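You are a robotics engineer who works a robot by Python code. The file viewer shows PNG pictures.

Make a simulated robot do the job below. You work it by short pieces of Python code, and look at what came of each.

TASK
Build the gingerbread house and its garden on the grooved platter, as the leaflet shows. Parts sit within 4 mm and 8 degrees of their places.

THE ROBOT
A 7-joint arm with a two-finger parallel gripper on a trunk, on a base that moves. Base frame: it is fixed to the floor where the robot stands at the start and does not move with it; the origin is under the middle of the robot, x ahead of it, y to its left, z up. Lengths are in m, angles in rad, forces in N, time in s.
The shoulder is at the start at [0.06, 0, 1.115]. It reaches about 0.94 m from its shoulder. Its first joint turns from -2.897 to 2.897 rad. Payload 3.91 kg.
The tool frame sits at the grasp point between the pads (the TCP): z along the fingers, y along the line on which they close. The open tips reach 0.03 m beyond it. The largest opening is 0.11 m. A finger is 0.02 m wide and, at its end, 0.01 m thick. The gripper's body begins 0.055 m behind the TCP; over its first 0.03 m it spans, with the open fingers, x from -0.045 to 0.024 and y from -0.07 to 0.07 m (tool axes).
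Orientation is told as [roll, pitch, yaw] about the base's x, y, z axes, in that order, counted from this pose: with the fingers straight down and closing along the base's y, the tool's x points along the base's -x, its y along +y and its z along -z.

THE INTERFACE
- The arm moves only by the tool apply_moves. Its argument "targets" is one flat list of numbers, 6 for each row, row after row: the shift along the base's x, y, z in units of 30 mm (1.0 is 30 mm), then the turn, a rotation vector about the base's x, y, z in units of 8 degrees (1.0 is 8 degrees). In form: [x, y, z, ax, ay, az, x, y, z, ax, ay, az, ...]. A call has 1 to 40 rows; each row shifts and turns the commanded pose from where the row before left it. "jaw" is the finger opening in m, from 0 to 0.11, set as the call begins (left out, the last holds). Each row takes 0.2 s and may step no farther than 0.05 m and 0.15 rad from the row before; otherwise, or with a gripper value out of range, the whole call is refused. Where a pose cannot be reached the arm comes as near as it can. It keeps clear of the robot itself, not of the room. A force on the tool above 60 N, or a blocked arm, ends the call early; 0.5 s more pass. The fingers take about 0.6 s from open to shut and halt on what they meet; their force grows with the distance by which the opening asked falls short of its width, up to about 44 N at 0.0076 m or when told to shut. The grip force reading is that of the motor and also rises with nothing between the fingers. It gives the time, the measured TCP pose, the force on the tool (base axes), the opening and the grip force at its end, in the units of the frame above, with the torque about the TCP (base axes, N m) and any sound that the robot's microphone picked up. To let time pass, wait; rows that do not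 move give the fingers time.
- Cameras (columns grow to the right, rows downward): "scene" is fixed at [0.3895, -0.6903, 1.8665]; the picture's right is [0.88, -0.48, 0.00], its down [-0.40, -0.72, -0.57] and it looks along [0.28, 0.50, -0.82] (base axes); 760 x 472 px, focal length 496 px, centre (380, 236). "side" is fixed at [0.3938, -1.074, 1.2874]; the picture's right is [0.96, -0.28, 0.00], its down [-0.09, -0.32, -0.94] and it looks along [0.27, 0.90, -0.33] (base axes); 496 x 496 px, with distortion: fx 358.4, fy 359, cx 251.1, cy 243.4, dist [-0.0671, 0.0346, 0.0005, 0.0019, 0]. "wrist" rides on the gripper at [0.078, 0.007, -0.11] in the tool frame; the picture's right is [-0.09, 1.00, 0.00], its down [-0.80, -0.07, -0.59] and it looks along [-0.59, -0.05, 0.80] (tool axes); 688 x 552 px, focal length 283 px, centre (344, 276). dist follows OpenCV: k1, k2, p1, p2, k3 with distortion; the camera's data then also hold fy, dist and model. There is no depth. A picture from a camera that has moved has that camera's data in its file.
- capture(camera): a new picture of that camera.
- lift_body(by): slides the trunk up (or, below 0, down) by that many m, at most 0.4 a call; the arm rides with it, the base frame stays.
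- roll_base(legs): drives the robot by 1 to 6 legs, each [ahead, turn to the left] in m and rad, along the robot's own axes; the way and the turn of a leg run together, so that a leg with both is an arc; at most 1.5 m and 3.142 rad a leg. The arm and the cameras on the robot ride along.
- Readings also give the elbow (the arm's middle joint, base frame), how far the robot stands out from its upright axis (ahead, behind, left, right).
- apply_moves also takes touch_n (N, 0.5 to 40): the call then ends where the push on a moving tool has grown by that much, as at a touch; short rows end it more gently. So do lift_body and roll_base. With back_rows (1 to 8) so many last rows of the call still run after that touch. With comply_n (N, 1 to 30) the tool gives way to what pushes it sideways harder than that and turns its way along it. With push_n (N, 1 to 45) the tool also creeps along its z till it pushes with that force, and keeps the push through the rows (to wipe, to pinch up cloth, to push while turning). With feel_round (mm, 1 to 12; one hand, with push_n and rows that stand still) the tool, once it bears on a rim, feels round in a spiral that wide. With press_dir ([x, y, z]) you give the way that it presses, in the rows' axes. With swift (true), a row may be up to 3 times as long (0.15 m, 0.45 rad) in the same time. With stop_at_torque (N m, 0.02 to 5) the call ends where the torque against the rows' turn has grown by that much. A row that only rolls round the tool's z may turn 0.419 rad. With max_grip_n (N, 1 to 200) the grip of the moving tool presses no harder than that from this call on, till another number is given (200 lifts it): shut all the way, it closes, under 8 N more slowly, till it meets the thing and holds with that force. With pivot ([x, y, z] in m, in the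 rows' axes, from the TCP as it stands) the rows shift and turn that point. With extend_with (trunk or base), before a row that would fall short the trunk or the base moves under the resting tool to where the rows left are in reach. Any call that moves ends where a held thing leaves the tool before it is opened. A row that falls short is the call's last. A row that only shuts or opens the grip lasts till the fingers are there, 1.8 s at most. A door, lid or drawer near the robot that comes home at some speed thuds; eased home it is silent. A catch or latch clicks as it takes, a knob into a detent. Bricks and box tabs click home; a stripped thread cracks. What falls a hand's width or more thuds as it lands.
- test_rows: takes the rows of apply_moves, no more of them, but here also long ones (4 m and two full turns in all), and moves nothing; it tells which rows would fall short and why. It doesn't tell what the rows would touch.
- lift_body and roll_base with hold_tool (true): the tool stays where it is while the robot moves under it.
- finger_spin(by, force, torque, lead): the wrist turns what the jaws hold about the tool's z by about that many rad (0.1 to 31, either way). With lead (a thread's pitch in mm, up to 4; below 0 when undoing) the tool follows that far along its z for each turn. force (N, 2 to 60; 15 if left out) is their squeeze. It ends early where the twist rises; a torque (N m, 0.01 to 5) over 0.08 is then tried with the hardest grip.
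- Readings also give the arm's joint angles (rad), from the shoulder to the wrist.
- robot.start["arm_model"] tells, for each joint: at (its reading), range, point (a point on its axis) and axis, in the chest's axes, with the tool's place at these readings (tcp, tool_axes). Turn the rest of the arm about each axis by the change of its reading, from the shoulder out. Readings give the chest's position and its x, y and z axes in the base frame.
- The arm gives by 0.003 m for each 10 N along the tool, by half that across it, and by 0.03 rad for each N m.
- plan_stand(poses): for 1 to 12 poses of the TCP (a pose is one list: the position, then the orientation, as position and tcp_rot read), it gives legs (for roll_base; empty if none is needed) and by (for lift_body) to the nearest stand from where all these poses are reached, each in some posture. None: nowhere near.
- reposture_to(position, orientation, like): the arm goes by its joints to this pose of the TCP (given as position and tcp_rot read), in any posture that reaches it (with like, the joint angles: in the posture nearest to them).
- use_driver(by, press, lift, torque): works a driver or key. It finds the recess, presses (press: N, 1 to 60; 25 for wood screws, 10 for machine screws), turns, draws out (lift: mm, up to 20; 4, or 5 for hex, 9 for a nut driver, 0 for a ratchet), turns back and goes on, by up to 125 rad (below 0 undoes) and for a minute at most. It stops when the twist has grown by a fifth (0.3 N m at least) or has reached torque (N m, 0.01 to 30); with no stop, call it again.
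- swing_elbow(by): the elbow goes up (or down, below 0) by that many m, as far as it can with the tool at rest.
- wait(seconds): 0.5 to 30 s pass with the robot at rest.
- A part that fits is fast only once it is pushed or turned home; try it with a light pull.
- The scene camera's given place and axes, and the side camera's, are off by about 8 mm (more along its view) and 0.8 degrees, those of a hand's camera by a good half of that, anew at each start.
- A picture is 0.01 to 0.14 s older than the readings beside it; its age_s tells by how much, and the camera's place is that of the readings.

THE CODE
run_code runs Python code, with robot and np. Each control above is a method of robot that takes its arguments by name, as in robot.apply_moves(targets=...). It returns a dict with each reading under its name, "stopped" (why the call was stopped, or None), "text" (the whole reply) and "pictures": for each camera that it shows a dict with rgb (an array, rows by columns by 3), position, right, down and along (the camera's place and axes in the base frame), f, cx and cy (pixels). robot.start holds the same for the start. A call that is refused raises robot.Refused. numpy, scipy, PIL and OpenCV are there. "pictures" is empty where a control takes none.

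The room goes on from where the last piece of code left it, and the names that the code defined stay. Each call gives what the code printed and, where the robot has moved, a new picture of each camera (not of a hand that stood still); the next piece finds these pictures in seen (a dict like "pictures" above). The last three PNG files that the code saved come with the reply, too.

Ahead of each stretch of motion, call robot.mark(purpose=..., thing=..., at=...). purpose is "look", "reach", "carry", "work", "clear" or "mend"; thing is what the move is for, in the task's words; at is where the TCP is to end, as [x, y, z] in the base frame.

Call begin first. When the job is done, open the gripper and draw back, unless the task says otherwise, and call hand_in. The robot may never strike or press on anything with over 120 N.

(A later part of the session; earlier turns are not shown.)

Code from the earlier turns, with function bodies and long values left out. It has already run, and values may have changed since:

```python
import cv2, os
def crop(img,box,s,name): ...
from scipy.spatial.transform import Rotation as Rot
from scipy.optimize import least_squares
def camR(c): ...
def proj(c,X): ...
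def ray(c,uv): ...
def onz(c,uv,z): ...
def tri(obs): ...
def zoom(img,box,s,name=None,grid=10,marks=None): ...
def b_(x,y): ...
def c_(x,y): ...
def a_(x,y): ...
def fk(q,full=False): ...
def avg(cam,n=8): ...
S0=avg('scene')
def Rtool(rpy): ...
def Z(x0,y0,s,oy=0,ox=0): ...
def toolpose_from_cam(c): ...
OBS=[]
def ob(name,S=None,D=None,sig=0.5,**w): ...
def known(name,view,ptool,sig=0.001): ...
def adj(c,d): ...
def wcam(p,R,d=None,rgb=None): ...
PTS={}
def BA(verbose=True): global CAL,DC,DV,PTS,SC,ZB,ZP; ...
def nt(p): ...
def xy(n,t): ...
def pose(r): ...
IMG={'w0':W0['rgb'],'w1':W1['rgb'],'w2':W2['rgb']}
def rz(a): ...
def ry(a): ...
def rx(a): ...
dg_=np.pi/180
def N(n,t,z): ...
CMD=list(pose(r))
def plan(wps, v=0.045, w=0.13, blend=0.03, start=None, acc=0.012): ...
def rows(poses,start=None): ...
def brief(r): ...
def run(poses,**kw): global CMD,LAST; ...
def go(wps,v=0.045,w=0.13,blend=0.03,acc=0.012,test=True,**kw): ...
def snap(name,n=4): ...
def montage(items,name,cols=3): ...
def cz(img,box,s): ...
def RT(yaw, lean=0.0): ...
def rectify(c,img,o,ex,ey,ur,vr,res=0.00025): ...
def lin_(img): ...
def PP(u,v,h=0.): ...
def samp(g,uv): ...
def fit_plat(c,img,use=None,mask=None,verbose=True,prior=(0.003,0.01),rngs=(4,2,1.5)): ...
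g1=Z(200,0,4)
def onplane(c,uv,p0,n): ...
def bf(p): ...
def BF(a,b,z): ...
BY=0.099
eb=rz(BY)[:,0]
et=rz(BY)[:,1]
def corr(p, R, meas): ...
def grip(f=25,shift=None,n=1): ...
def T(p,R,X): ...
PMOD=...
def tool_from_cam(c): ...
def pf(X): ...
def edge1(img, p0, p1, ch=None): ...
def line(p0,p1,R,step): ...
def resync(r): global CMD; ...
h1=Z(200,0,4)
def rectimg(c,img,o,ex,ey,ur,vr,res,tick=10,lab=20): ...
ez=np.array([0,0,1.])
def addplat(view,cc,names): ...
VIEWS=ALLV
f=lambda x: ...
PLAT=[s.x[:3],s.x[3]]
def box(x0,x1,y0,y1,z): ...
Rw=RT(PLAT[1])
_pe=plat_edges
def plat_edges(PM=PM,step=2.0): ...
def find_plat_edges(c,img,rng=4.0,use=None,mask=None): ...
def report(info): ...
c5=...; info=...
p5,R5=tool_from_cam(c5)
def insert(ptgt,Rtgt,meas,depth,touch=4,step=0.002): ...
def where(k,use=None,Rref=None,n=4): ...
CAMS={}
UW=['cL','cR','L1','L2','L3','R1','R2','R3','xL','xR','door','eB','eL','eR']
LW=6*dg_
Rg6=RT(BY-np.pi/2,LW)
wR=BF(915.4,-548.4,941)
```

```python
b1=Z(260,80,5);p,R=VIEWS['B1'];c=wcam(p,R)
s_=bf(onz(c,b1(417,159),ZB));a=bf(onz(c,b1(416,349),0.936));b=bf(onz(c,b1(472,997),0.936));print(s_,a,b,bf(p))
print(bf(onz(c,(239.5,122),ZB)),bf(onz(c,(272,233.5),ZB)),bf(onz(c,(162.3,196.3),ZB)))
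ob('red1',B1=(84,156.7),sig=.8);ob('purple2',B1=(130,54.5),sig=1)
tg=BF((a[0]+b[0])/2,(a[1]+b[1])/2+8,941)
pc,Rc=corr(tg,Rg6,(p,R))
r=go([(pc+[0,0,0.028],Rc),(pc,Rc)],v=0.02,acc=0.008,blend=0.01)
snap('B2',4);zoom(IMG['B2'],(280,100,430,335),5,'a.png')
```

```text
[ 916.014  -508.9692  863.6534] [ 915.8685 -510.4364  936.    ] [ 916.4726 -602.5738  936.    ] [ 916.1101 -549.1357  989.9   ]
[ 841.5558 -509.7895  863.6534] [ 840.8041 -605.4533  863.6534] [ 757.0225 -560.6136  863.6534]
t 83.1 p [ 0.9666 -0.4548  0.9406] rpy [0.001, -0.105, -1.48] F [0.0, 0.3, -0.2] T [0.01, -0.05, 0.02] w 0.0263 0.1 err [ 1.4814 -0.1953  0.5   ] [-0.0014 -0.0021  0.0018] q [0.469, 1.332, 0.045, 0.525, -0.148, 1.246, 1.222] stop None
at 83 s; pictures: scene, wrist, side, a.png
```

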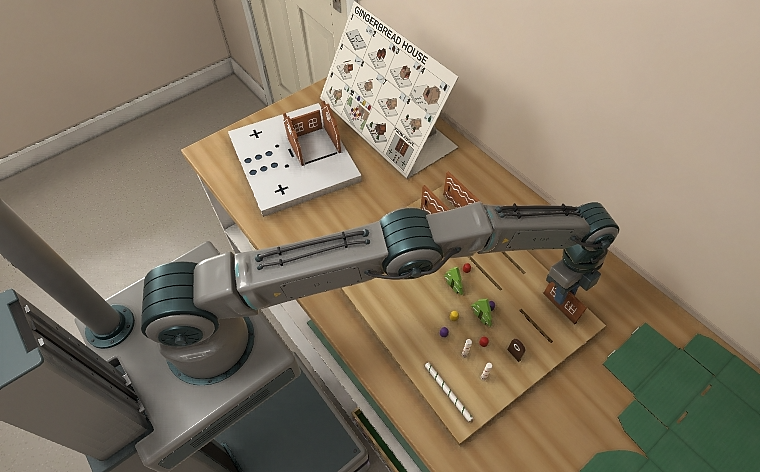

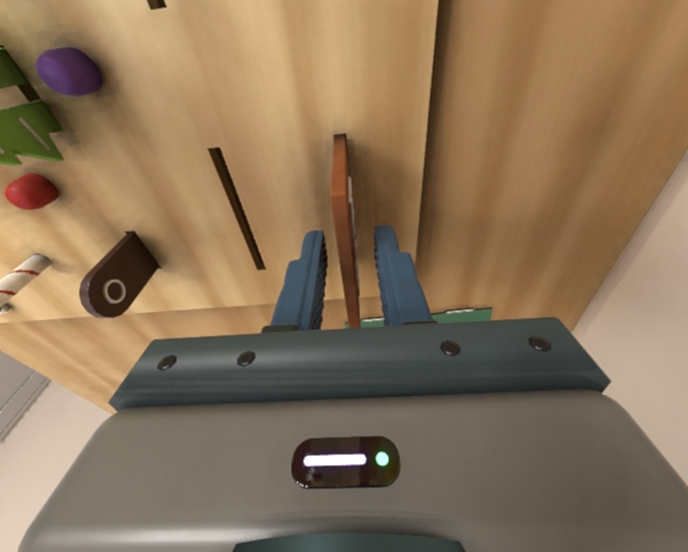

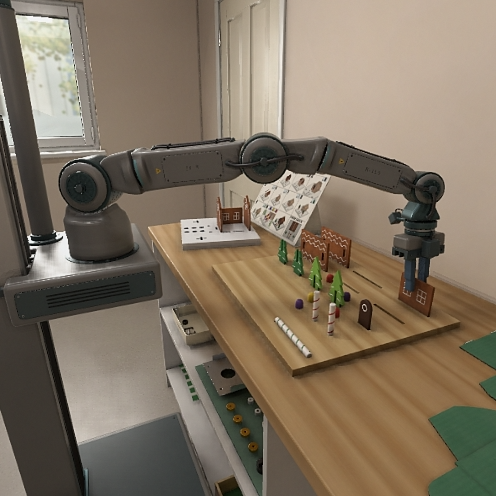

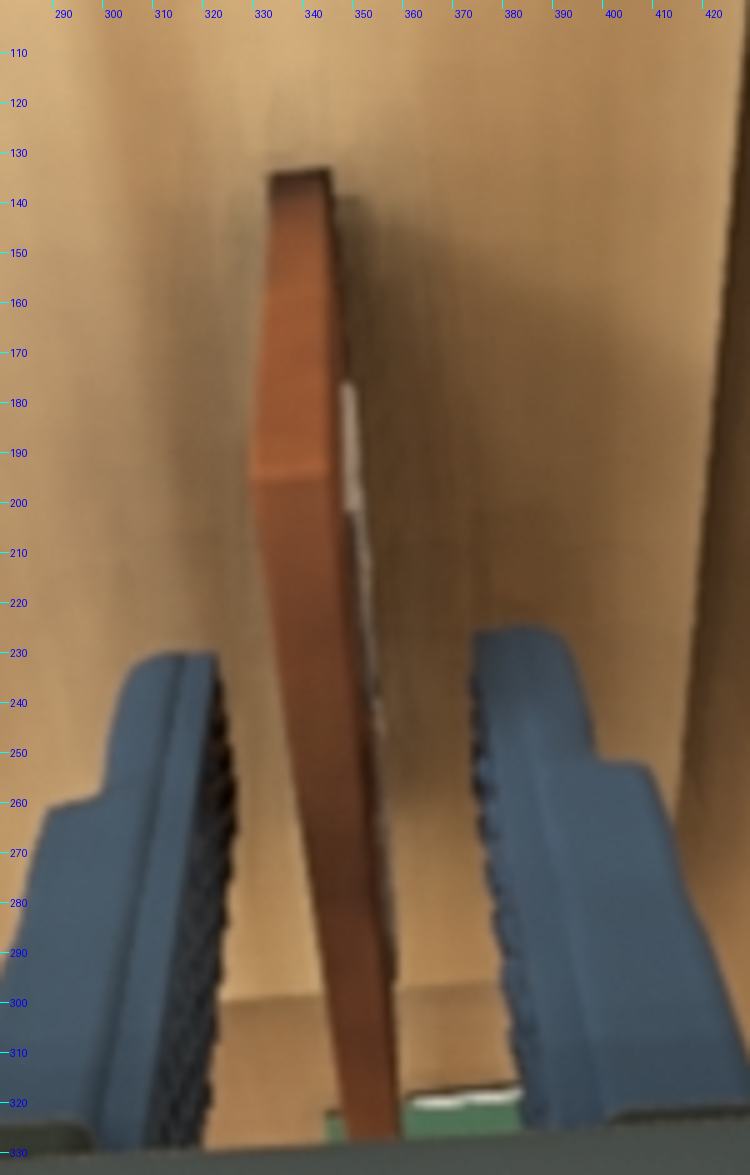

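```python
p,R=VIEWS['B2'];c=wcam(p,R)
n_=(onz(c,(337.6,194.6),0.936)-p)@R;f_=(onz(c,(354.2,326),0.936)-p)@R;print(n_*1000,f_*1000)
sl=(n_[1]-f_[1])/(n_[0]-f_[0]);y0=n_[1]-sl*n_[0];print(sl,y0)
pc=CMD[0]+CMD[1][:,1]*y0;Rc=CMD[1]@rz(sl*0.8)
r=run([(pc,Rc)]*5,jaw=0.0,max_grip_n=25)
snap('B3',3);p,R=VIEWS['B3'];Rpick=R.copy()
e=edge1(IMG['B3'],(343,188),(343,200));print(e)
tn=onz(wcam(p,R),e,0.936);print('near top corner',bf(tn),bf(p))
WB=[(tn+[0,0,-0.0815]-p)@R*1000,(tn-et*0.0922+[0,0,-0.0815]-p)@R*1000];print(WB)
Rw6=RT(PLAT[1],LW)
if 0.002<r['width']<0.009:
    robot.mark(purpose="carry",thing="second side wall",at=list(PP(-8,-55.5,71)))
    pt_=PP(-8.2,-55.45,99)-np.array([0.0008,0,0])
    r=go([(CMD[0]+[0,0,0.035],CMD[1]),(CMD[0]+[-0.08,0.10,0.15],RT(BY-1.3,LW)),(PP(-8,-110,215),RT(PLAT[1]-0.05,LW)),(pt_+[0,0,0.085],Rw6),(pt_,Rw6)],v=0.04,blend=[0.015,0.06,0.04,0.02],acc=0.008)
    m=where('B5',UW+['eL'],Rw6,6);zoom(IMG['B5'],(260,60,450,335),5,'a.png')
```

```text
[38.6141 -1.8131  0.5542] [-44.2822  -0.7964   9.2915]
-0.012265555465759928 -0.0013395194715265044
t 84.2 p [ 0.9661 -0.4541  0.9411] rpy [0.0, -0.107, -1.468] F [-0.8, -0.1, -0.3] T [-0.02, 0.02, -0.03] w 0.0064 31.9 err [2.3156 0.6239 0.9987] [-0.0033 -0.0024  0.0039] q [0.469, 1.321, 0.045, 0.548, -0.148, 1.236, 1.211] stop None
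   ['mean force: [0.31, -0.06, -0.04]']
[343.   197.28]
near top corner [ 916.5055 -510.562   936.    ] [ 916.487  -547.3642  941.1   ]
[array([45.84  ,  0.1582, 82.1744]), array([-45.832 ,  -0.1918,  92.0209])]
t 90.2 p [0.6922 0.2087 0.9731] rpy [0.0, -0.106, -0.077] F [1.5, 0.0, -0.2] T [0.02, 0.0, 0.0] w 0.0063 31.3 err [ 1.9279 -0.9571 -0.4184] [-0.0001 -0.0013  0.0031] q [-0.421, 0.848, 0.379, 1.504, -0.508, 0.824, 1.25] stop None
B5 n 155 mad 0.07 d [-0.5912 -1.8277  2.1839] tool in platter [ -7.5743 -58.0531 100.639 ] [0.0005 0.0001 0.004 ]
at 90 s; pictures: scene, wrist, side, a.png
```

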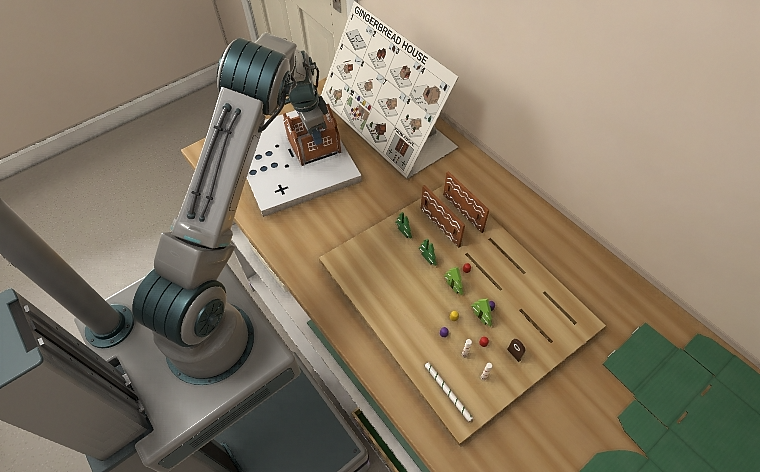

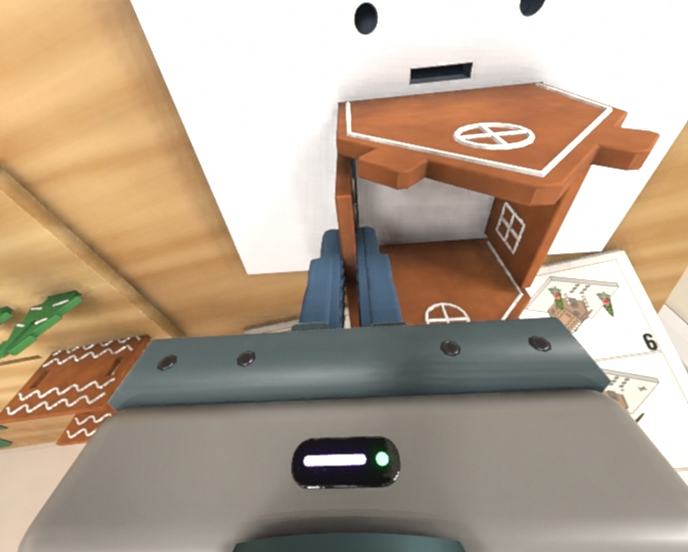

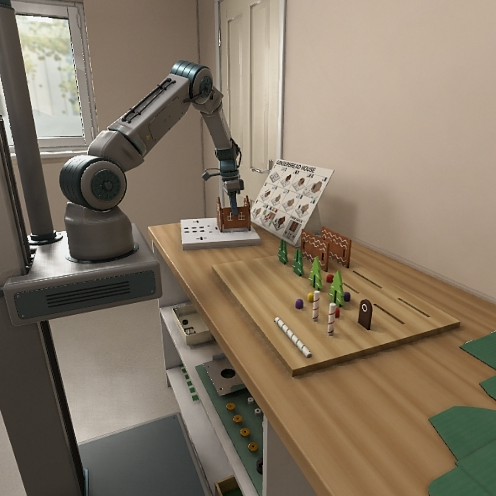

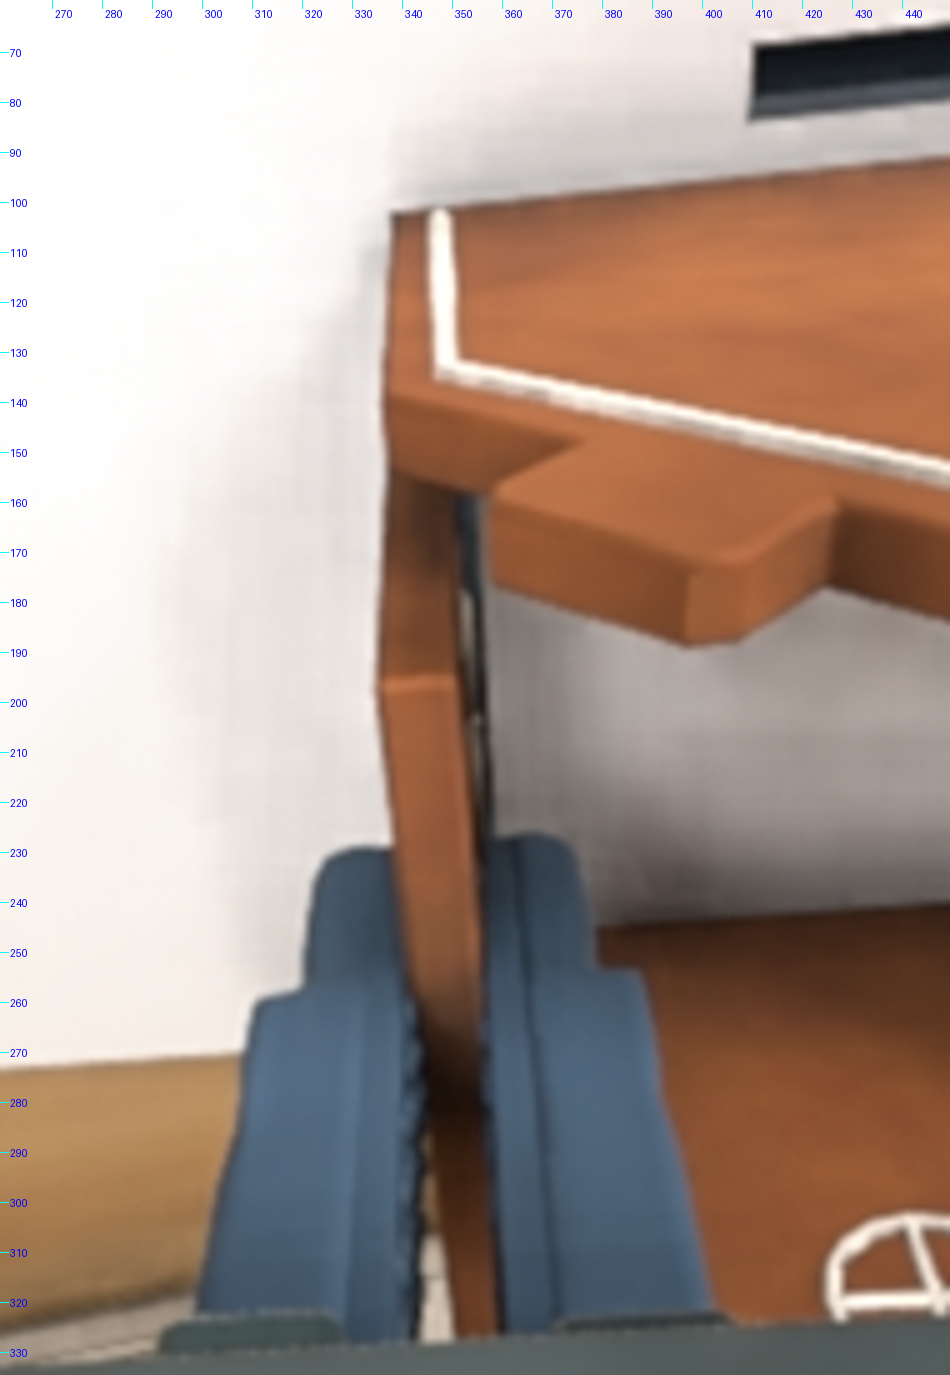

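```python
WB2=np.array(WB)+[0.3,0,0]
print(pf(T(*m,WB2)))
Rt_=RT(PLAT[1])@RT(BY-np.pi/2).T@Rpick
Rt_=Rw6
mid=(WB2[0]+WB2[1])/2;mid[1]=0.15
pt_=PP(0,-55.45,9)-Rt_@mid/1000
print(pf(pt_),pf(T(pt_,Rt_,WB2)))
print(proj(CAMS['B5'],[PP(u,-55.45+3.5) for u in(-30,0,20)]))
r=insert(pt_,Rt_,m,0.029)
m=where('B6',UW,Rw6);print(pf(T(*m,WB2)))
```

```text
[[-44.8819 -58.0008  14.096 ]
 [ 47.3179 -57.9813  13.8756]]
[[ -8.8019 -55.6     95.6523]] [[-46.0995 -55.4418   9.1051]
 [ 46.0995 -55.7918   8.8949]]
[[354.0533 149.6027]
 [356.5343 191.1477]
 [357.941  214.7033]]
t 94.4 p [0.6911 0.2122 0.9446] rpy [0.0, -0.106, -0.077] F [0.6, -0.6, 0.4] T [-0.02, 0.05, -0.01] w 0.0063 31.3 err [0. 0. 0.] [0. 0. 0.] q [-0.443, 0.897, 0.353, 1.501, -0.52, 0.775, 1.269] stop stopped in row 18: the force on the tool changed by as much as was asked; the commanded pose now lies on the row's line, as far along as the tool got
   ["stopped in row 18: the force on the tool changed by as much as was asked; the commanded pose now lies on the row's line, as far along as the tool got"]
B6 n 137 mad 0.07 d [-1.4292 -2.32    0.9696] tool in platter [ -9.8778 -55.1824  70.8047] [0.0007 0.0014 0.0042]
[[-47.3017 -55.1319 -15.6882]
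 [ 44.8976 -55.0914 -16.0326]]
at 94 s; pictures: scene, wrist, side
```

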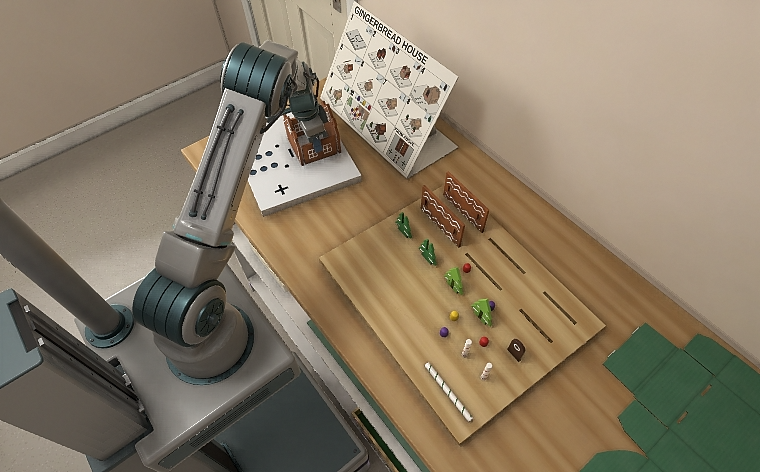

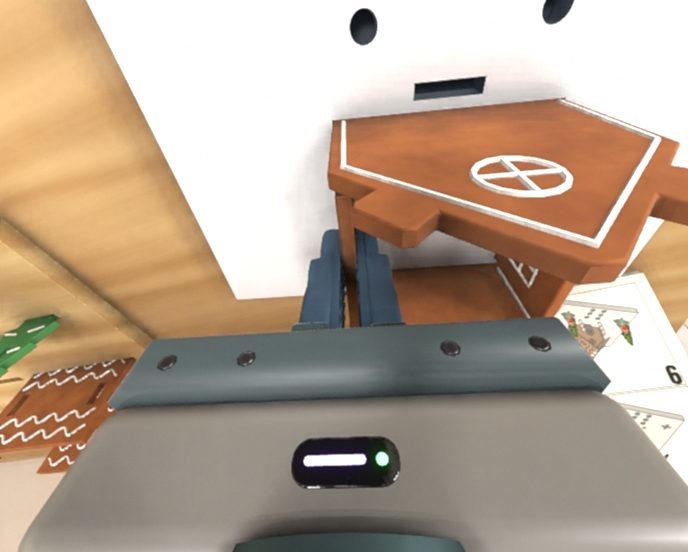

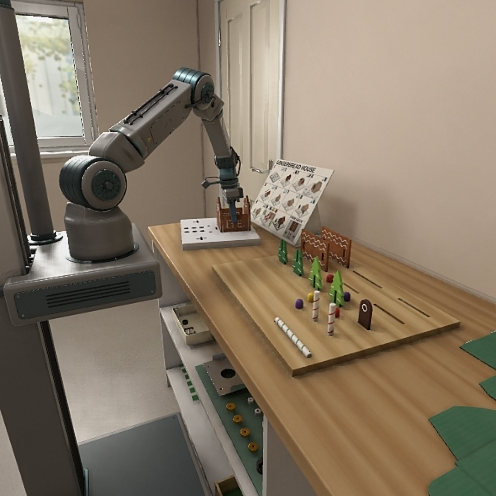

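```python
rectimg(SC,S0['rgb'],BF(752,0,0),-et,ez,(550,605),(855,940),0.15,lab=10).save('b.png')
robot.mark(purpose="clear",thing="second side wall",at=list(CMD[0]+[0,0,0.06]))
r=run([(CMD[0],CMD[1])]*2,jaw=0.026)
r=run(plan([(CMD[0]+[0,0,0.045],CMD[1])],v=0.03))  if False else r
LD=30*dg_;Rd=RT(BY,LD)
dP=BF(755-16.7,-577.6,909)
robot.mark(purpose="reach",thing="door",at=list(dP))
r=go([(CMD[0]+[0,0,0.06],CMD[1]),(PP(-10,-160,165),RT(PLAT[1],8*dg_)),(BF(740,-480,1030),RT(BY,LD-0.05)),(dP+[0,0,0.062],Rd)],blend=[0.02,0.06,0.06],jaw=0.052)
snap('D1',5);zoom(IMG['D1'],(240,100,460,340),5,'a.png',grid=10)
```

```text
t 95.2 p [0.6911 0.2124 0.9443] rpy [0.0, -0.106, -0.077] F [0.1, -0.4, -0.8] T [-0.03, 0.02, -0.01] w 0.0262 0.0 err [ 0.   0.2 -0.3] [0. 0. 0.] q [-0.443, 0.897, 0.353, 1.501, -0.52, 0.775, 1.269] stop None
   ['mean force: [0.26, 0.24, 0.17]']
t 100.1 p [ 0.7899 -0.5038  0.9707] rpy [0.001, -0.517, 0.096] F [-0.1, -0.1, -0.8] T [-0.01, 0.0, 0.03] w 0.0521 0.0 err [-1.874  -2.0006 -0.3   ] [ 0.0002  0.0067 -0.0025] q [1.283, 0.857, 0.702, 1.813, -0.569, 0.262, -0.291] stop None
at 100 s; pictures: scene, wrist, side, b.png, a.png
```

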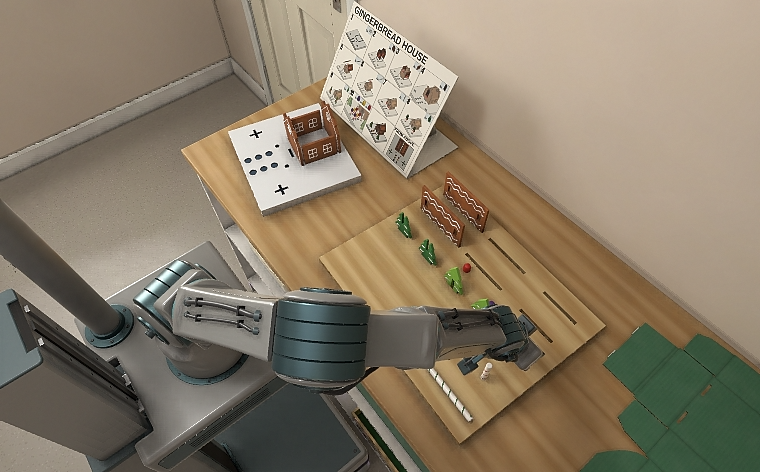

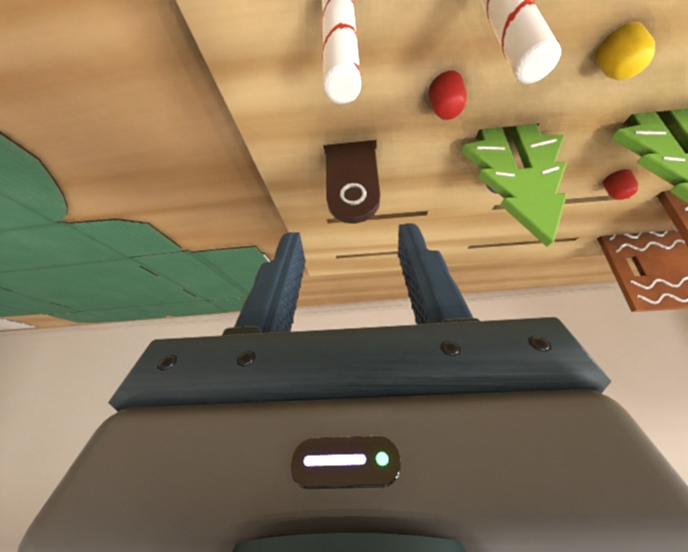

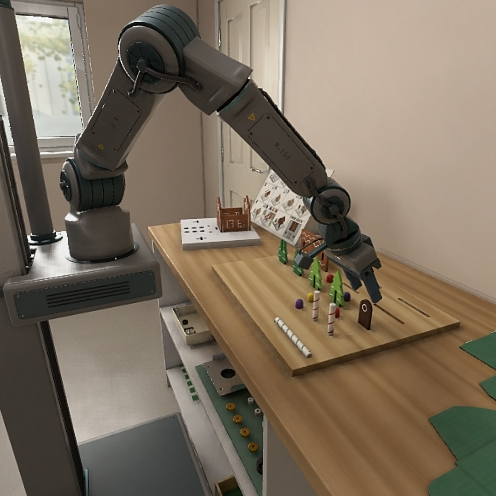

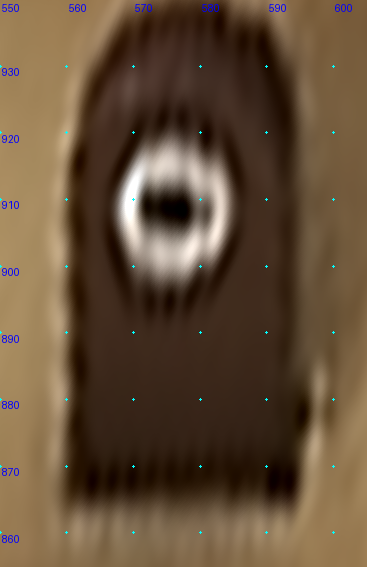

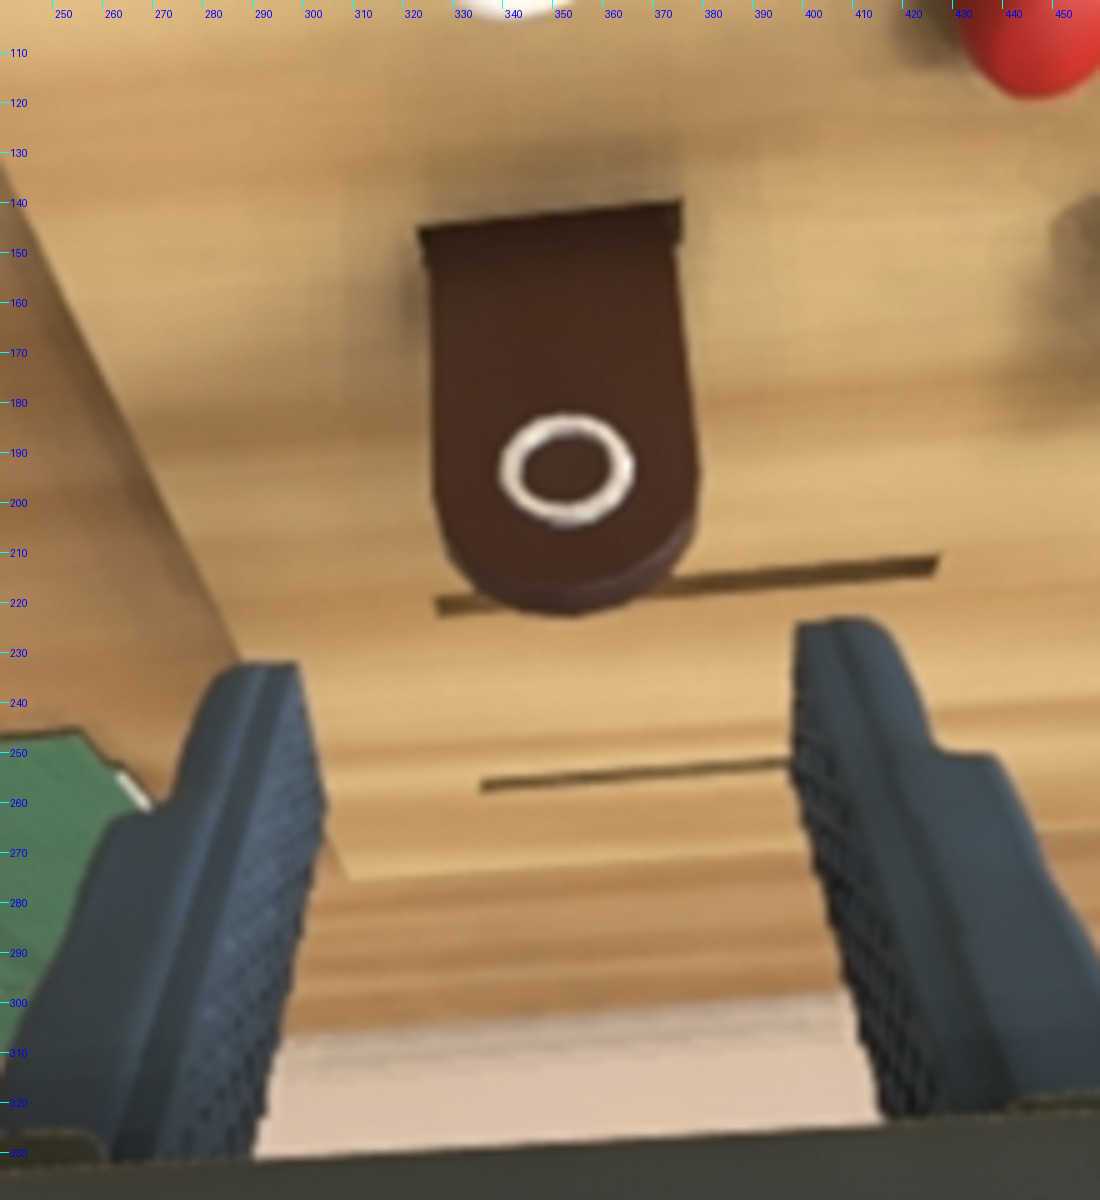

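```python
d1=Z(240,100,5)
ob('B_wF_hi',A1=g1(582,512),B1=(239.5,122),D1=d1(938,564),sig=.5);ob('B_wF_lo',B1=(272,233.5),D1=d1(437,607),sig=.6)
ob('B_br',D1=d1(349,880),sig=.7);ob('door_ring',D1=d1(567,469),sig=.3)
ob('B_gF_lo',H1=h1(345,938),A1=g1(547,70),sig=.5);ob('B_gF_hi',H1=h1(225,439),G1=g1(594,373),G2=(343,99.3),sig=.5)
ob('cane2',D1=(342.3,82.5),A1=(118,272.5),sig=.8);ob('cane1',D1=(538,60),A1=(61,191),sig=1)
def BA2():
    global VIEWS,PLAT
    ALLV=dict(VIEWS);used={o[1] for o in OBS};VIEWS={k:v for k,v in VIEWS.items() if k in used}
    try: BA()
    finally: VIEWS=ALLV
    f=lambda x:np.concatenate([(x[:3]+rz(x[3])@np.array([u,v,0])/1000-PTS[k]) for k,(u,v) in PMOD.items()])
    s=least_squares(f,np.r_[PLAT[0],PLAT[1]]);print('plat',s.x,np.abs(s.fun).max());return s.x
cA,_=fit_plat(wcam(*VIEWS['A5']),IMG['A5'],use=UW+['wR'],rngs=(5,2,1.5),verbose=False)
addplat('A5',cA,['P_cR','P_cL','P_door','P_R3']);ob('P_br',A5=tuple(proj(cA,PP(75,-160))[0]),sig=.3);ob('P_bl',A5=tuple(proj(cA,PP(75,160))[0]),sig=.3)
addplat('B5',CAMS['B5'],['P_cR','P_cL','P_door']);ob('P_br',B5=tuple(proj(CAMS['B5'],PP(75,-160))[0]),sig=.3);ob('P_bl',B5=tuple(proj(CAMS['B5'],PP(75,160))[0]),sig=.3)
x=BA2();PLAT=[x[:3],x[3]];c0=wcam(np.zeros(3),np.eye(3))
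for n in ['door_ring','cane1','cane2','B_wF_hi','B_wF_lo','B_gF_lo','B_gF_hi','red1','purple2','red2','yellow1','purple1']: print(n,bf(PTS[n]))
c=wcam(*DV['D1']);print(bf(DV['D1'][0]),bf(VIEWS['D1'][0]))
print(bf(onz(c,d1(418,227),ZB)),bf(onz(c,d1(683,198),ZB)))
aF=bf(onz(c,d1(550,212),ZB))[0]+0.5
rectimg(c,IMG['D1'],BF(aF,0,0),-et,ez,(550,605),(855,940),0.1,lab=10).save('a.png')
```

```text
cal [[-0.0062 -0.0121  0.0139 -0.0006  0.0162 -0.0138]
 [-0.0013  0.003  -0.004   0.0054  0.0008  0.0055]
 [ 0.0012 -0.0015  0.0016  0.0109  0.0005  0.0004]] ZP,ZB 0.875110522260043 0.8644894062501308 cost 51.881718507479704
plat [ 0.7033  0.2658  0.8751 -0.0796] 4.22422827149882e-05
door_ring [ 752.0759 -575.7054  908.711 ]
cane1 [ 670.442  -515.709   932.9905]
cane2 [ 670.6016 -575.6782  933.0347]
B_wF_hi [ 840.4982 -507.8001  864.3544]
B_wF_lo [ 840.3228 -603.6429  864.6864]
B_gF_lo [ 840.2281 -447.1215  864.5004]
B_gF_hi [ 840.4961 -324.6099  864.5384]
red1 [ 720.5116 -519.6441  873.332 ]
purple2 [ 789.643  -464.8044  872.585 ]
red2 [ 811.6348 -359.1448  873.3391]
yellow1 [ 707.9031 -436.2221  873.506 ]
purple1 [ 665.335  -452.9731  873.3598]
[ 736.1331 -579.1283  970.7132] [ 736.2375 -579.4056  970.7   ]
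[ 752.6994 -593.9445  864.4894] [ 752.2038 -557.757   864.4894]
at 100 s; pictures: a.png
```

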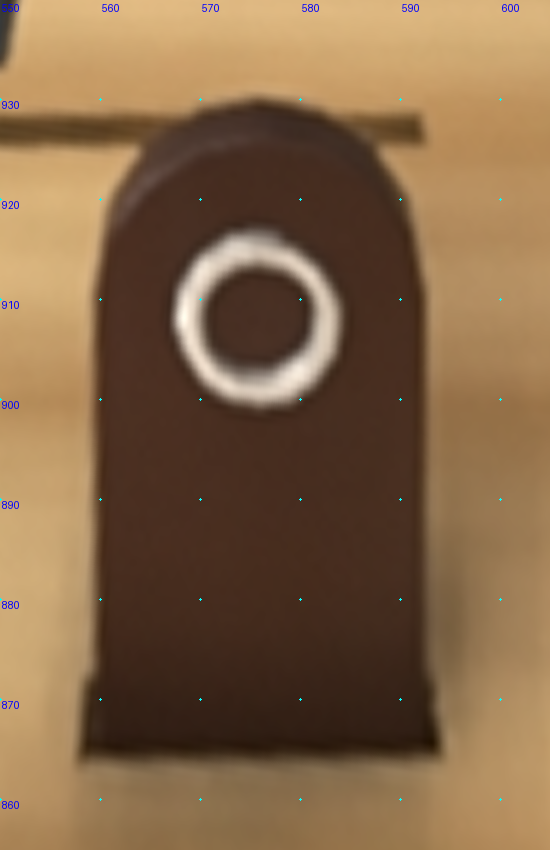

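```python
tg=BF(755.7-16.7,-576.0,909)
pc,Rc=corr(tg,Rd,DV['D1'])
r=go([(pc+[0,0,0.035],Rc),(pc,Rc)],v=0.02,acc=0.008,blend=0.01,jaw=0.048)
snap('D2',4);zoom(IMG['D2'],(260,170,440,335),6,'a.png')
print(bf(pose(r)[0]))
```

```text
t 101.6 p [ 0.793  -0.4992  0.9103] rpy [0.004, -0.527, 0.094] F [-0.7, 0.3, -0.1] T [-0.03, 0.0, 0.05] w 0.0485 0.1 err [-1.3176 -0.7969  1.0132] [ 0.0043  0.0039 -0.0057] q [1.201, 0.955, 0.588, 1.798, -0.599, 0.133, -0.281] stop None
[ 739.777  -575.1345  910.3   ]
at 102 s; pictures: scene, wrist, side, a.png
```

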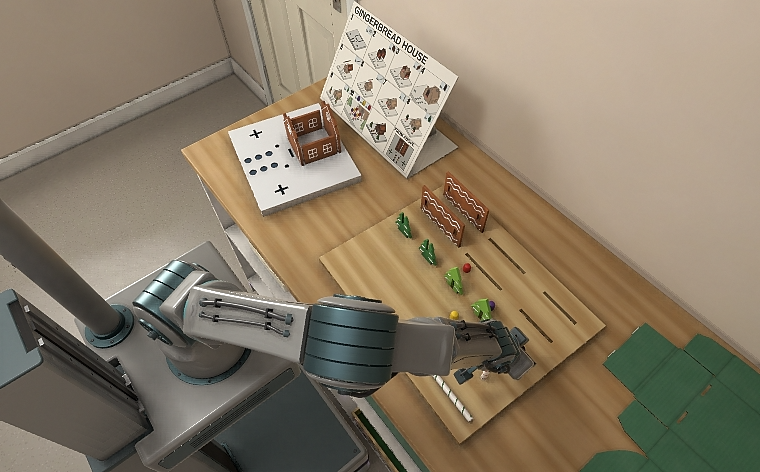

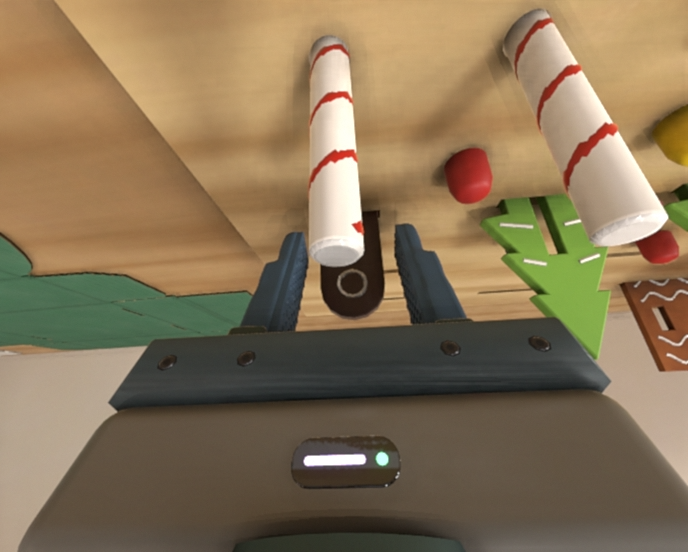

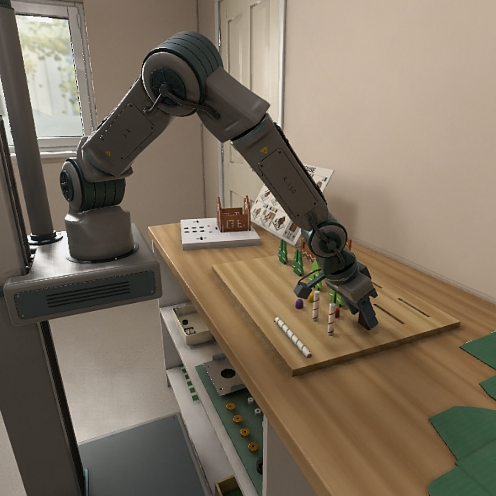

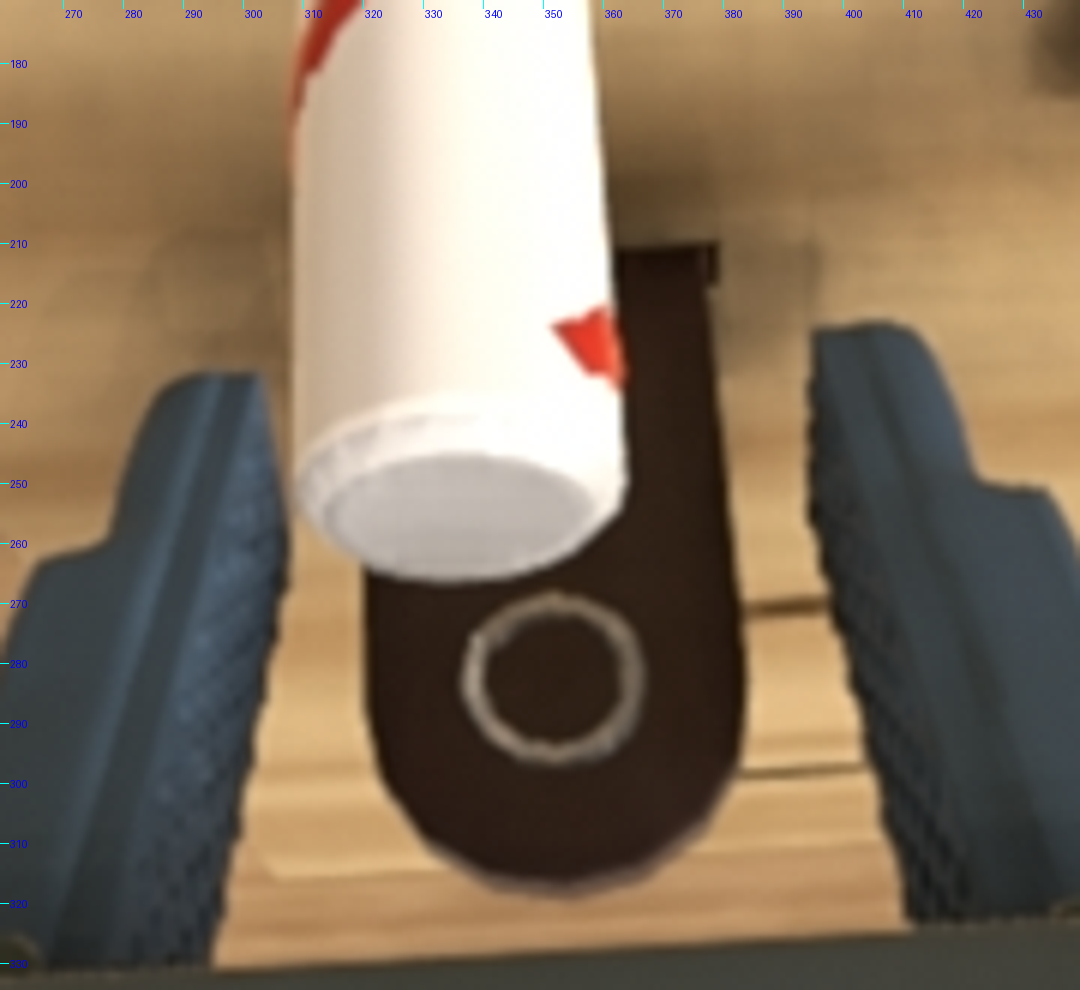

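```python
p,R=VIEWS['D2'];c=wcam(p,R)
print(proj(c,[PTS['door_ring'],BF(752.3,-557.8,864.5)]),(351.8,282.3),(379,209.7))
r=grip(20,None,n=4)
snap('D3',3);p,R=VIEWS['D3'];Rpick=R.copy();ppick=p.copy()
if 0.028<r['width']<0.036:
    robot.mark(purpose="carry",thing="door",at=list(PP(-84.7,0,39)))
    Rdp=RT(PLAT[1],LD)
    pt_=PP(-88,0,68)+np.array([0.001,0.001,0])
    r=go([(CMD[0]+[0,0,0.055],CMD[1]),(CMD[0]+[-0.03,0.06,0.135],CMD[1]),(BF(660,-120,1040),RT(0,LD)),(pt_+[-0.01,-0.005,0.05],Rdp),(pt_,Rdp)],v=0.04,blend=[0.02,0.05,0.1,0.025],acc=0.008)
    m=where('D5',UW,Rdp,6);montage([zoom(IMG[k],(280,170,420,335),5) for k in('D3','D5')],'a.png',2)
```

```text
[[350.5599 281.6115]
 [377.7446 208.732 ]] (351.8, 282.3) (379, 209.7)
t 103.4 p [ 0.7929 -0.5006  0.9101] rpy [0.004, -0.527, 0.094] F [0.2, 0.0, 0.2] T [-0.01, -0.03, -0.03] w 0.0332 16.7 err [-1.4176 -2.1969  0.8132] [ 0.0043  0.0039 -0.0057] q [1.201, 0.956, 0.588, 1.796, -0.599, 0.133, -0.283] stop None
   ['mean force: [-0.02, 0.04, -0.11]']
t 109.9 p [0.6138 0.2742 0.9435] rpy [-0.001, -0.525, -0.081] F [-0.3, 0.8, 0.7] T [-0.02, 0.01, 0.03] w 0.0332 17.5 err [-2.7504  0.4409  0.3834] [-0.001  -0.0013 -0.0019] q [-1.531, 1.07, -0.86, 1.63, 0.452, 0.525, 0.935] stop None
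D5 n 360 mad 0.16 d [-0.1786  0.0845  0.4678] tool in platter [-90.1519   1.3956  68.6039] [ 0.      0.0006 -0.002 ]
at 110 s; pictures: scene, wrist, side, a.png
```

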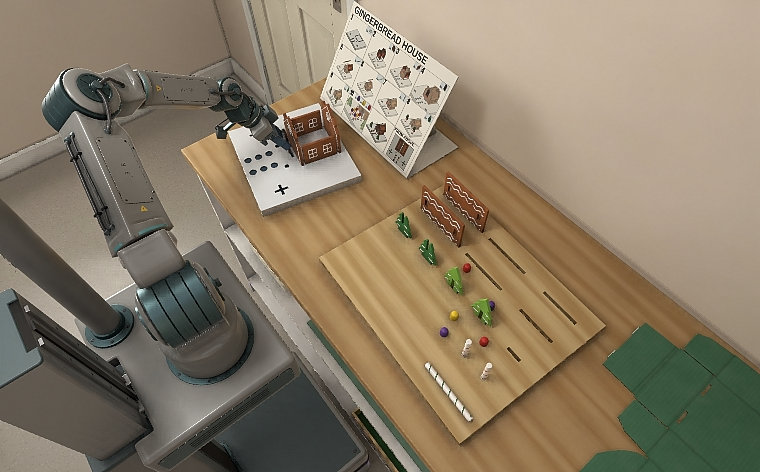

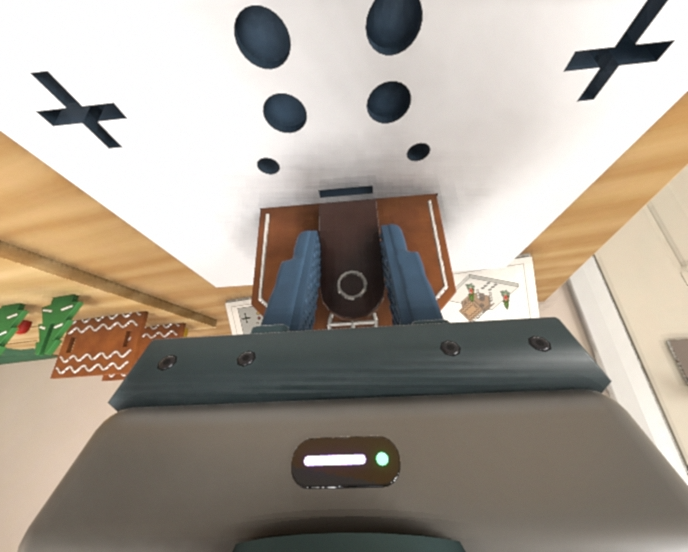

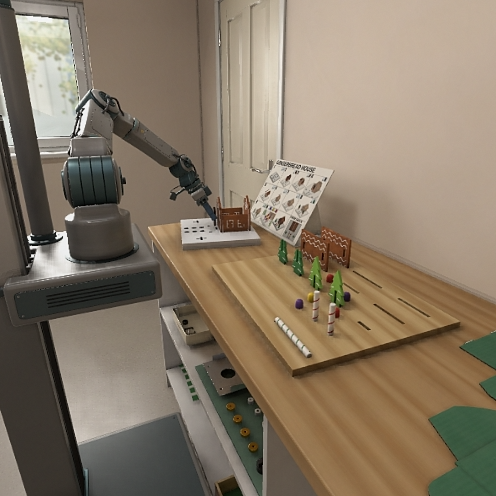

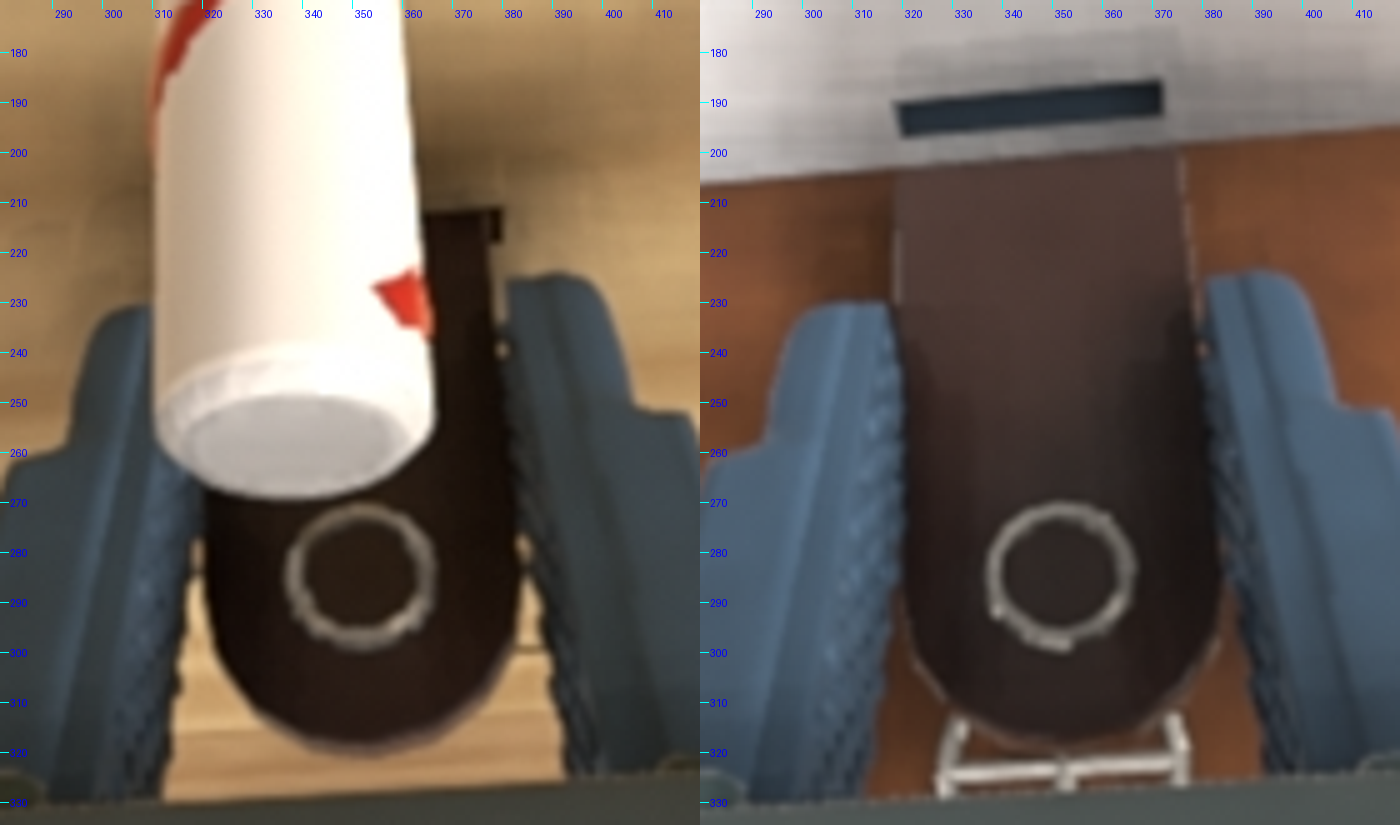

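```python
def ringc(img,c,r=(9,19)):
    g=img[...,1].astype(float);y,x=np.mgrid[:552,:688];c=np.array(c,float)
    pts=[]
    for a in np.linspace(0,2*np.pi,36,endpoint=False):
        rr=np.arange(r[0],r[1],0.1);uv=c+rr[:,None]*[np.cos(a),np.sin(a)];pr=samp(g,uv);w=np.maximum(pr-(pr.max()+pr.min())/2,0);pts.append((uv*w[:,None]).sum(0)/w.sum())
    e=cv2.fitEllipse(np.array(pts,np.float32));return e
for k,cc,rr in(('D1',(353,193),(5,16)),('D2',(351.8,282.3),(9,19)),('D3',(351.5,285),(9,19)),('D5',(351.5,284),(9,19))): print(k,ringc(IMG[k],cc,rr))
ob('door_ring',D2=ringc(IMG['D2'],(351.8,282.3))[0],sig=.2)
ob('cane2',D2=(335.7,255.2),sig=1.0);ob('B_br',D2=(305.3,315.6),sig=.7);ob('B_door_f',D1=d1(683,198),D2=(379,209.7),sig=.3)
x=BA2();c0=wcam(np.zeros(3),np.eye(3));PLATn=[x[:3],x[3]]
print(bf(DV['D2'][0]),bf(PTS['door_ring']),bf(PTS['B_door_f']),bf(PTS['cane2']),ZB)
I=IMG['D5'];L=[];Rr=[]
for y in range(205,228,3): L.append(edge1(I,(313,y),(323,y)));Rr.append(edge1(I,(371,y),(381,y)))
print(np.array(L)[:,0],np.array(Rr)[:,0])
bo=[edge1(I,(x_,198.5-(x_-346)*0.083),(x_,205-(x_-346)*0.083)) for x_ in range(324,372,6)];print(np.array(bo).T)
```

```text
D1 ((353.0708923339844, 193.2326202392578), (17.884849548339844, 22.449609756469727), 84.00254821777344)
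D2 ((351.62689208984375, 281.9310302734375), (25.901968002319336, 27.691457748413086), 148.86279296875)
D3 ((351.3339538574219, 283.08245849609375), (25.571550369262695, 29.466920852661133), 163.64317321777344)
D5 ((351.4652099609375, 284.27069091796875), (25.5024471282959, 26.69039535522461), 67.44051361083984)
cal [[-0.0058 -0.0118  0.0141 -0.0008  0.0164 -0.0136]
 [-0.001   0.0031 -0.0037  0.0053  0.0008  0.0057]
 [ 0.0015 -0.0015  0.0016  0.0113 -0.0005  0.0002]] ZP,ZB 0.8752209912458434 0.8647716304481705 cost 58.79828584229743
plat [ 0.7032  0.2657  0.8752 -0.0796] 8.046558948715532e-05
[ 739.5026 -575.3583  909.9266] [ 752.7188 -575.4552  908.2201] [ 752.2159 -557.4712  864.7742] [ 670.3586 -575.424   934.4024] 0.8647716304481705
[318.7573 318.3688 318.3203 318.3719 318.0578 317.9698 317.9574 317.9472] [374.8578 375.0284 375.9187 375.9787 376.2178 376.8895 376.9704 377.1971]
[[324.     330.     336.     342.     348.     354.     360.     366.    ]
 [202.566  201.9358 201.5718 200.9657 200.6273 199.8622 199.5478 198.7788]]
at 110 s; pictures: none, as the robot has not moved
```

```python
PLAT=PLATn
p2,R2=DV['D2'];nface=R2.T@eb;pface=nface*0.0134
bl=onplane(c0,(318.7,203.0),pface,nface);br=onplane(c0,(374.6,198.2),pface,nface)
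print('width',np.linalg.norm(bl-br)*1000,'bottom',R2@((bl+br)/2)*1000,bl*1000,br*1000)
for a_,b_ in zip(L[::3],Rr[::3]): print(np.linalg.norm(onplane(c0,a_,pface,nface)-onplane(c0,b_,pface,nface))*1000,(onplane(c0,a_,pface,nface)+onplane(c0,b_,pface,nface))*500)
DB=np.array([bl+nface*0.003,br+nface*0.003])*1000
cc,info=fit_plat(wcam(*VIEWS['D5']),IMG['D5'],use=UW,rngs=(5,2,1.5));m=tool_from_cam(cc);report(info)
print(pf(m[0]),pf(T(*m,DB)))
Rt_=rz(PLAT[1]-BY)@R2;print(Rot.from_matrix(Rt_@m[1].T).as_rotvec())
```

```text
width 33.3818718998044 bottom [ 13.3882   0.7826 -54.0743] [ 15.6996 -17.3666  53.4176] [15.8224 16.015  53.4473]
33.280921783809745 [14.1573 -0.7775 50.6947]
33.64950082531574 [10.932  -0.8267 45.1875]
33.95172559273494 [ 7.804  -0.9193 39.8469]
platter fit n 360 mad px 0.158 dpos mm [-0.0517  0.0303  0.6939] drot [ 0.0015  0.0028 -0.0001] bias 0.4 ['L2', 'L3', 'R2', 'R3', 'cL', 'cR', 'door', 'eB', 'eL', 'eR', 'xL', 'xR']
{'L2': (20, -1.01), 'L3': (30, -0.39), 'R2': (30, -0.95), 'R3': (30, -0.33), 'cL': (18, 0.07), 'cR': (18, 0.16), 'door': (3, 0.24), 'eB': (10, 0.02), 'eL': (41, -0.02), 'eR': (51, 0.0), 'xL': (53, 0.13), 'xR': (56, 0.28)}
[[-89.9938   1.4356  68.597 ]] [[-73.9996 -15.9315  14.4353]
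 [-74.0253  17.4503  14.3625]]
[ 0.002  -0.0079 -0.0008]
at 110 s; pictures: none, as the robot has not moved
```

```python
data={}
for k,use in (('P1',None),('G5',None),('H5',None),('A5',UW+['wR']),('B5',UW),('D5',UW)):
    cc,info=fit_plat(wcam(*VIEWS[k]),IMG[k],use=use,rngs=(5,2,2),verbose=False)
    X,uv,n2,nm,e,d=info;Xm,Nm,nmm=plat_edges()
    Nn=np.array([Nm[np.argmin(np.linalg.norm(Xm-x,axis=1))] for x in X])
    grp=np.array([0 if n_[0] in 'LR' else 1 if n_[0]=='c' else 2 if n_[0]=='e' else 3 if n_[0]=='x' else 4 for n_ in nm])
    data[k]=(cc,X,Nn,uv,n2,grp)
ks=list(data)
def f(x):
    out=[]
    for i,k in enumerate(ks):
        cc,X,Nn,uv,n2,grp=data[k];d=x[5+7*i:12+7*i]
        Xw=PLAT[0]+(X+Nn*x[grp][:,None]/1000)@rz(PLAT[1]).T
        out+= [(((proj(adj(cc,d[:6]),Xw)-uv)*n2).sum(1)+d[6])/0.2,d[:3]/0.003,d[3:6]/0.01,[d[6]/0.5]]
    return np.concatenate(out+[[x[2]/0.02]])
s=least_squares(f,np.zeros(5+7*len(ks)),loss='cauchy',f_scale=1.5,x_scale=[1]*5+([1e-3]*6+[1])*len(ks))
print('radius corr (gum,cane,edge,cross,groove)',s.x[:5]);print(s.x[5:].reshape(-1,7)*[1000,1000,1000,1,1,1,1])
```

```text
radius corr (gum,cane,edge,cross,groove) [0.5398 0.3802 0.4497 0.2724 0.3468]
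[[ 0.2313  0.2775 -0.0112 -0.0009  0.0007  0.     -0.6274]
 [ 0.1035  0.0689 -0.113  -0.0003  0.0004 -0.0002 -0.6865]
 [ 0.1861  0.3271 -0.0989 -0.0012  0.0006 -0.0001 -0.5695]
 [-0.2315  0.1293 -0.1298 -0.0008 -0.001   0.0007 -0.4482]
 [-0.6657  0.1396 -0.0755 -0.0007 -0.0033 -0.0002 -0.3907]
 [-0.4594 -0.0617 -0.1543 -0.0001 -0.0029 -0.0001 -0.3646]]
at 110 s; pictures: none, as the robot has not moved
```

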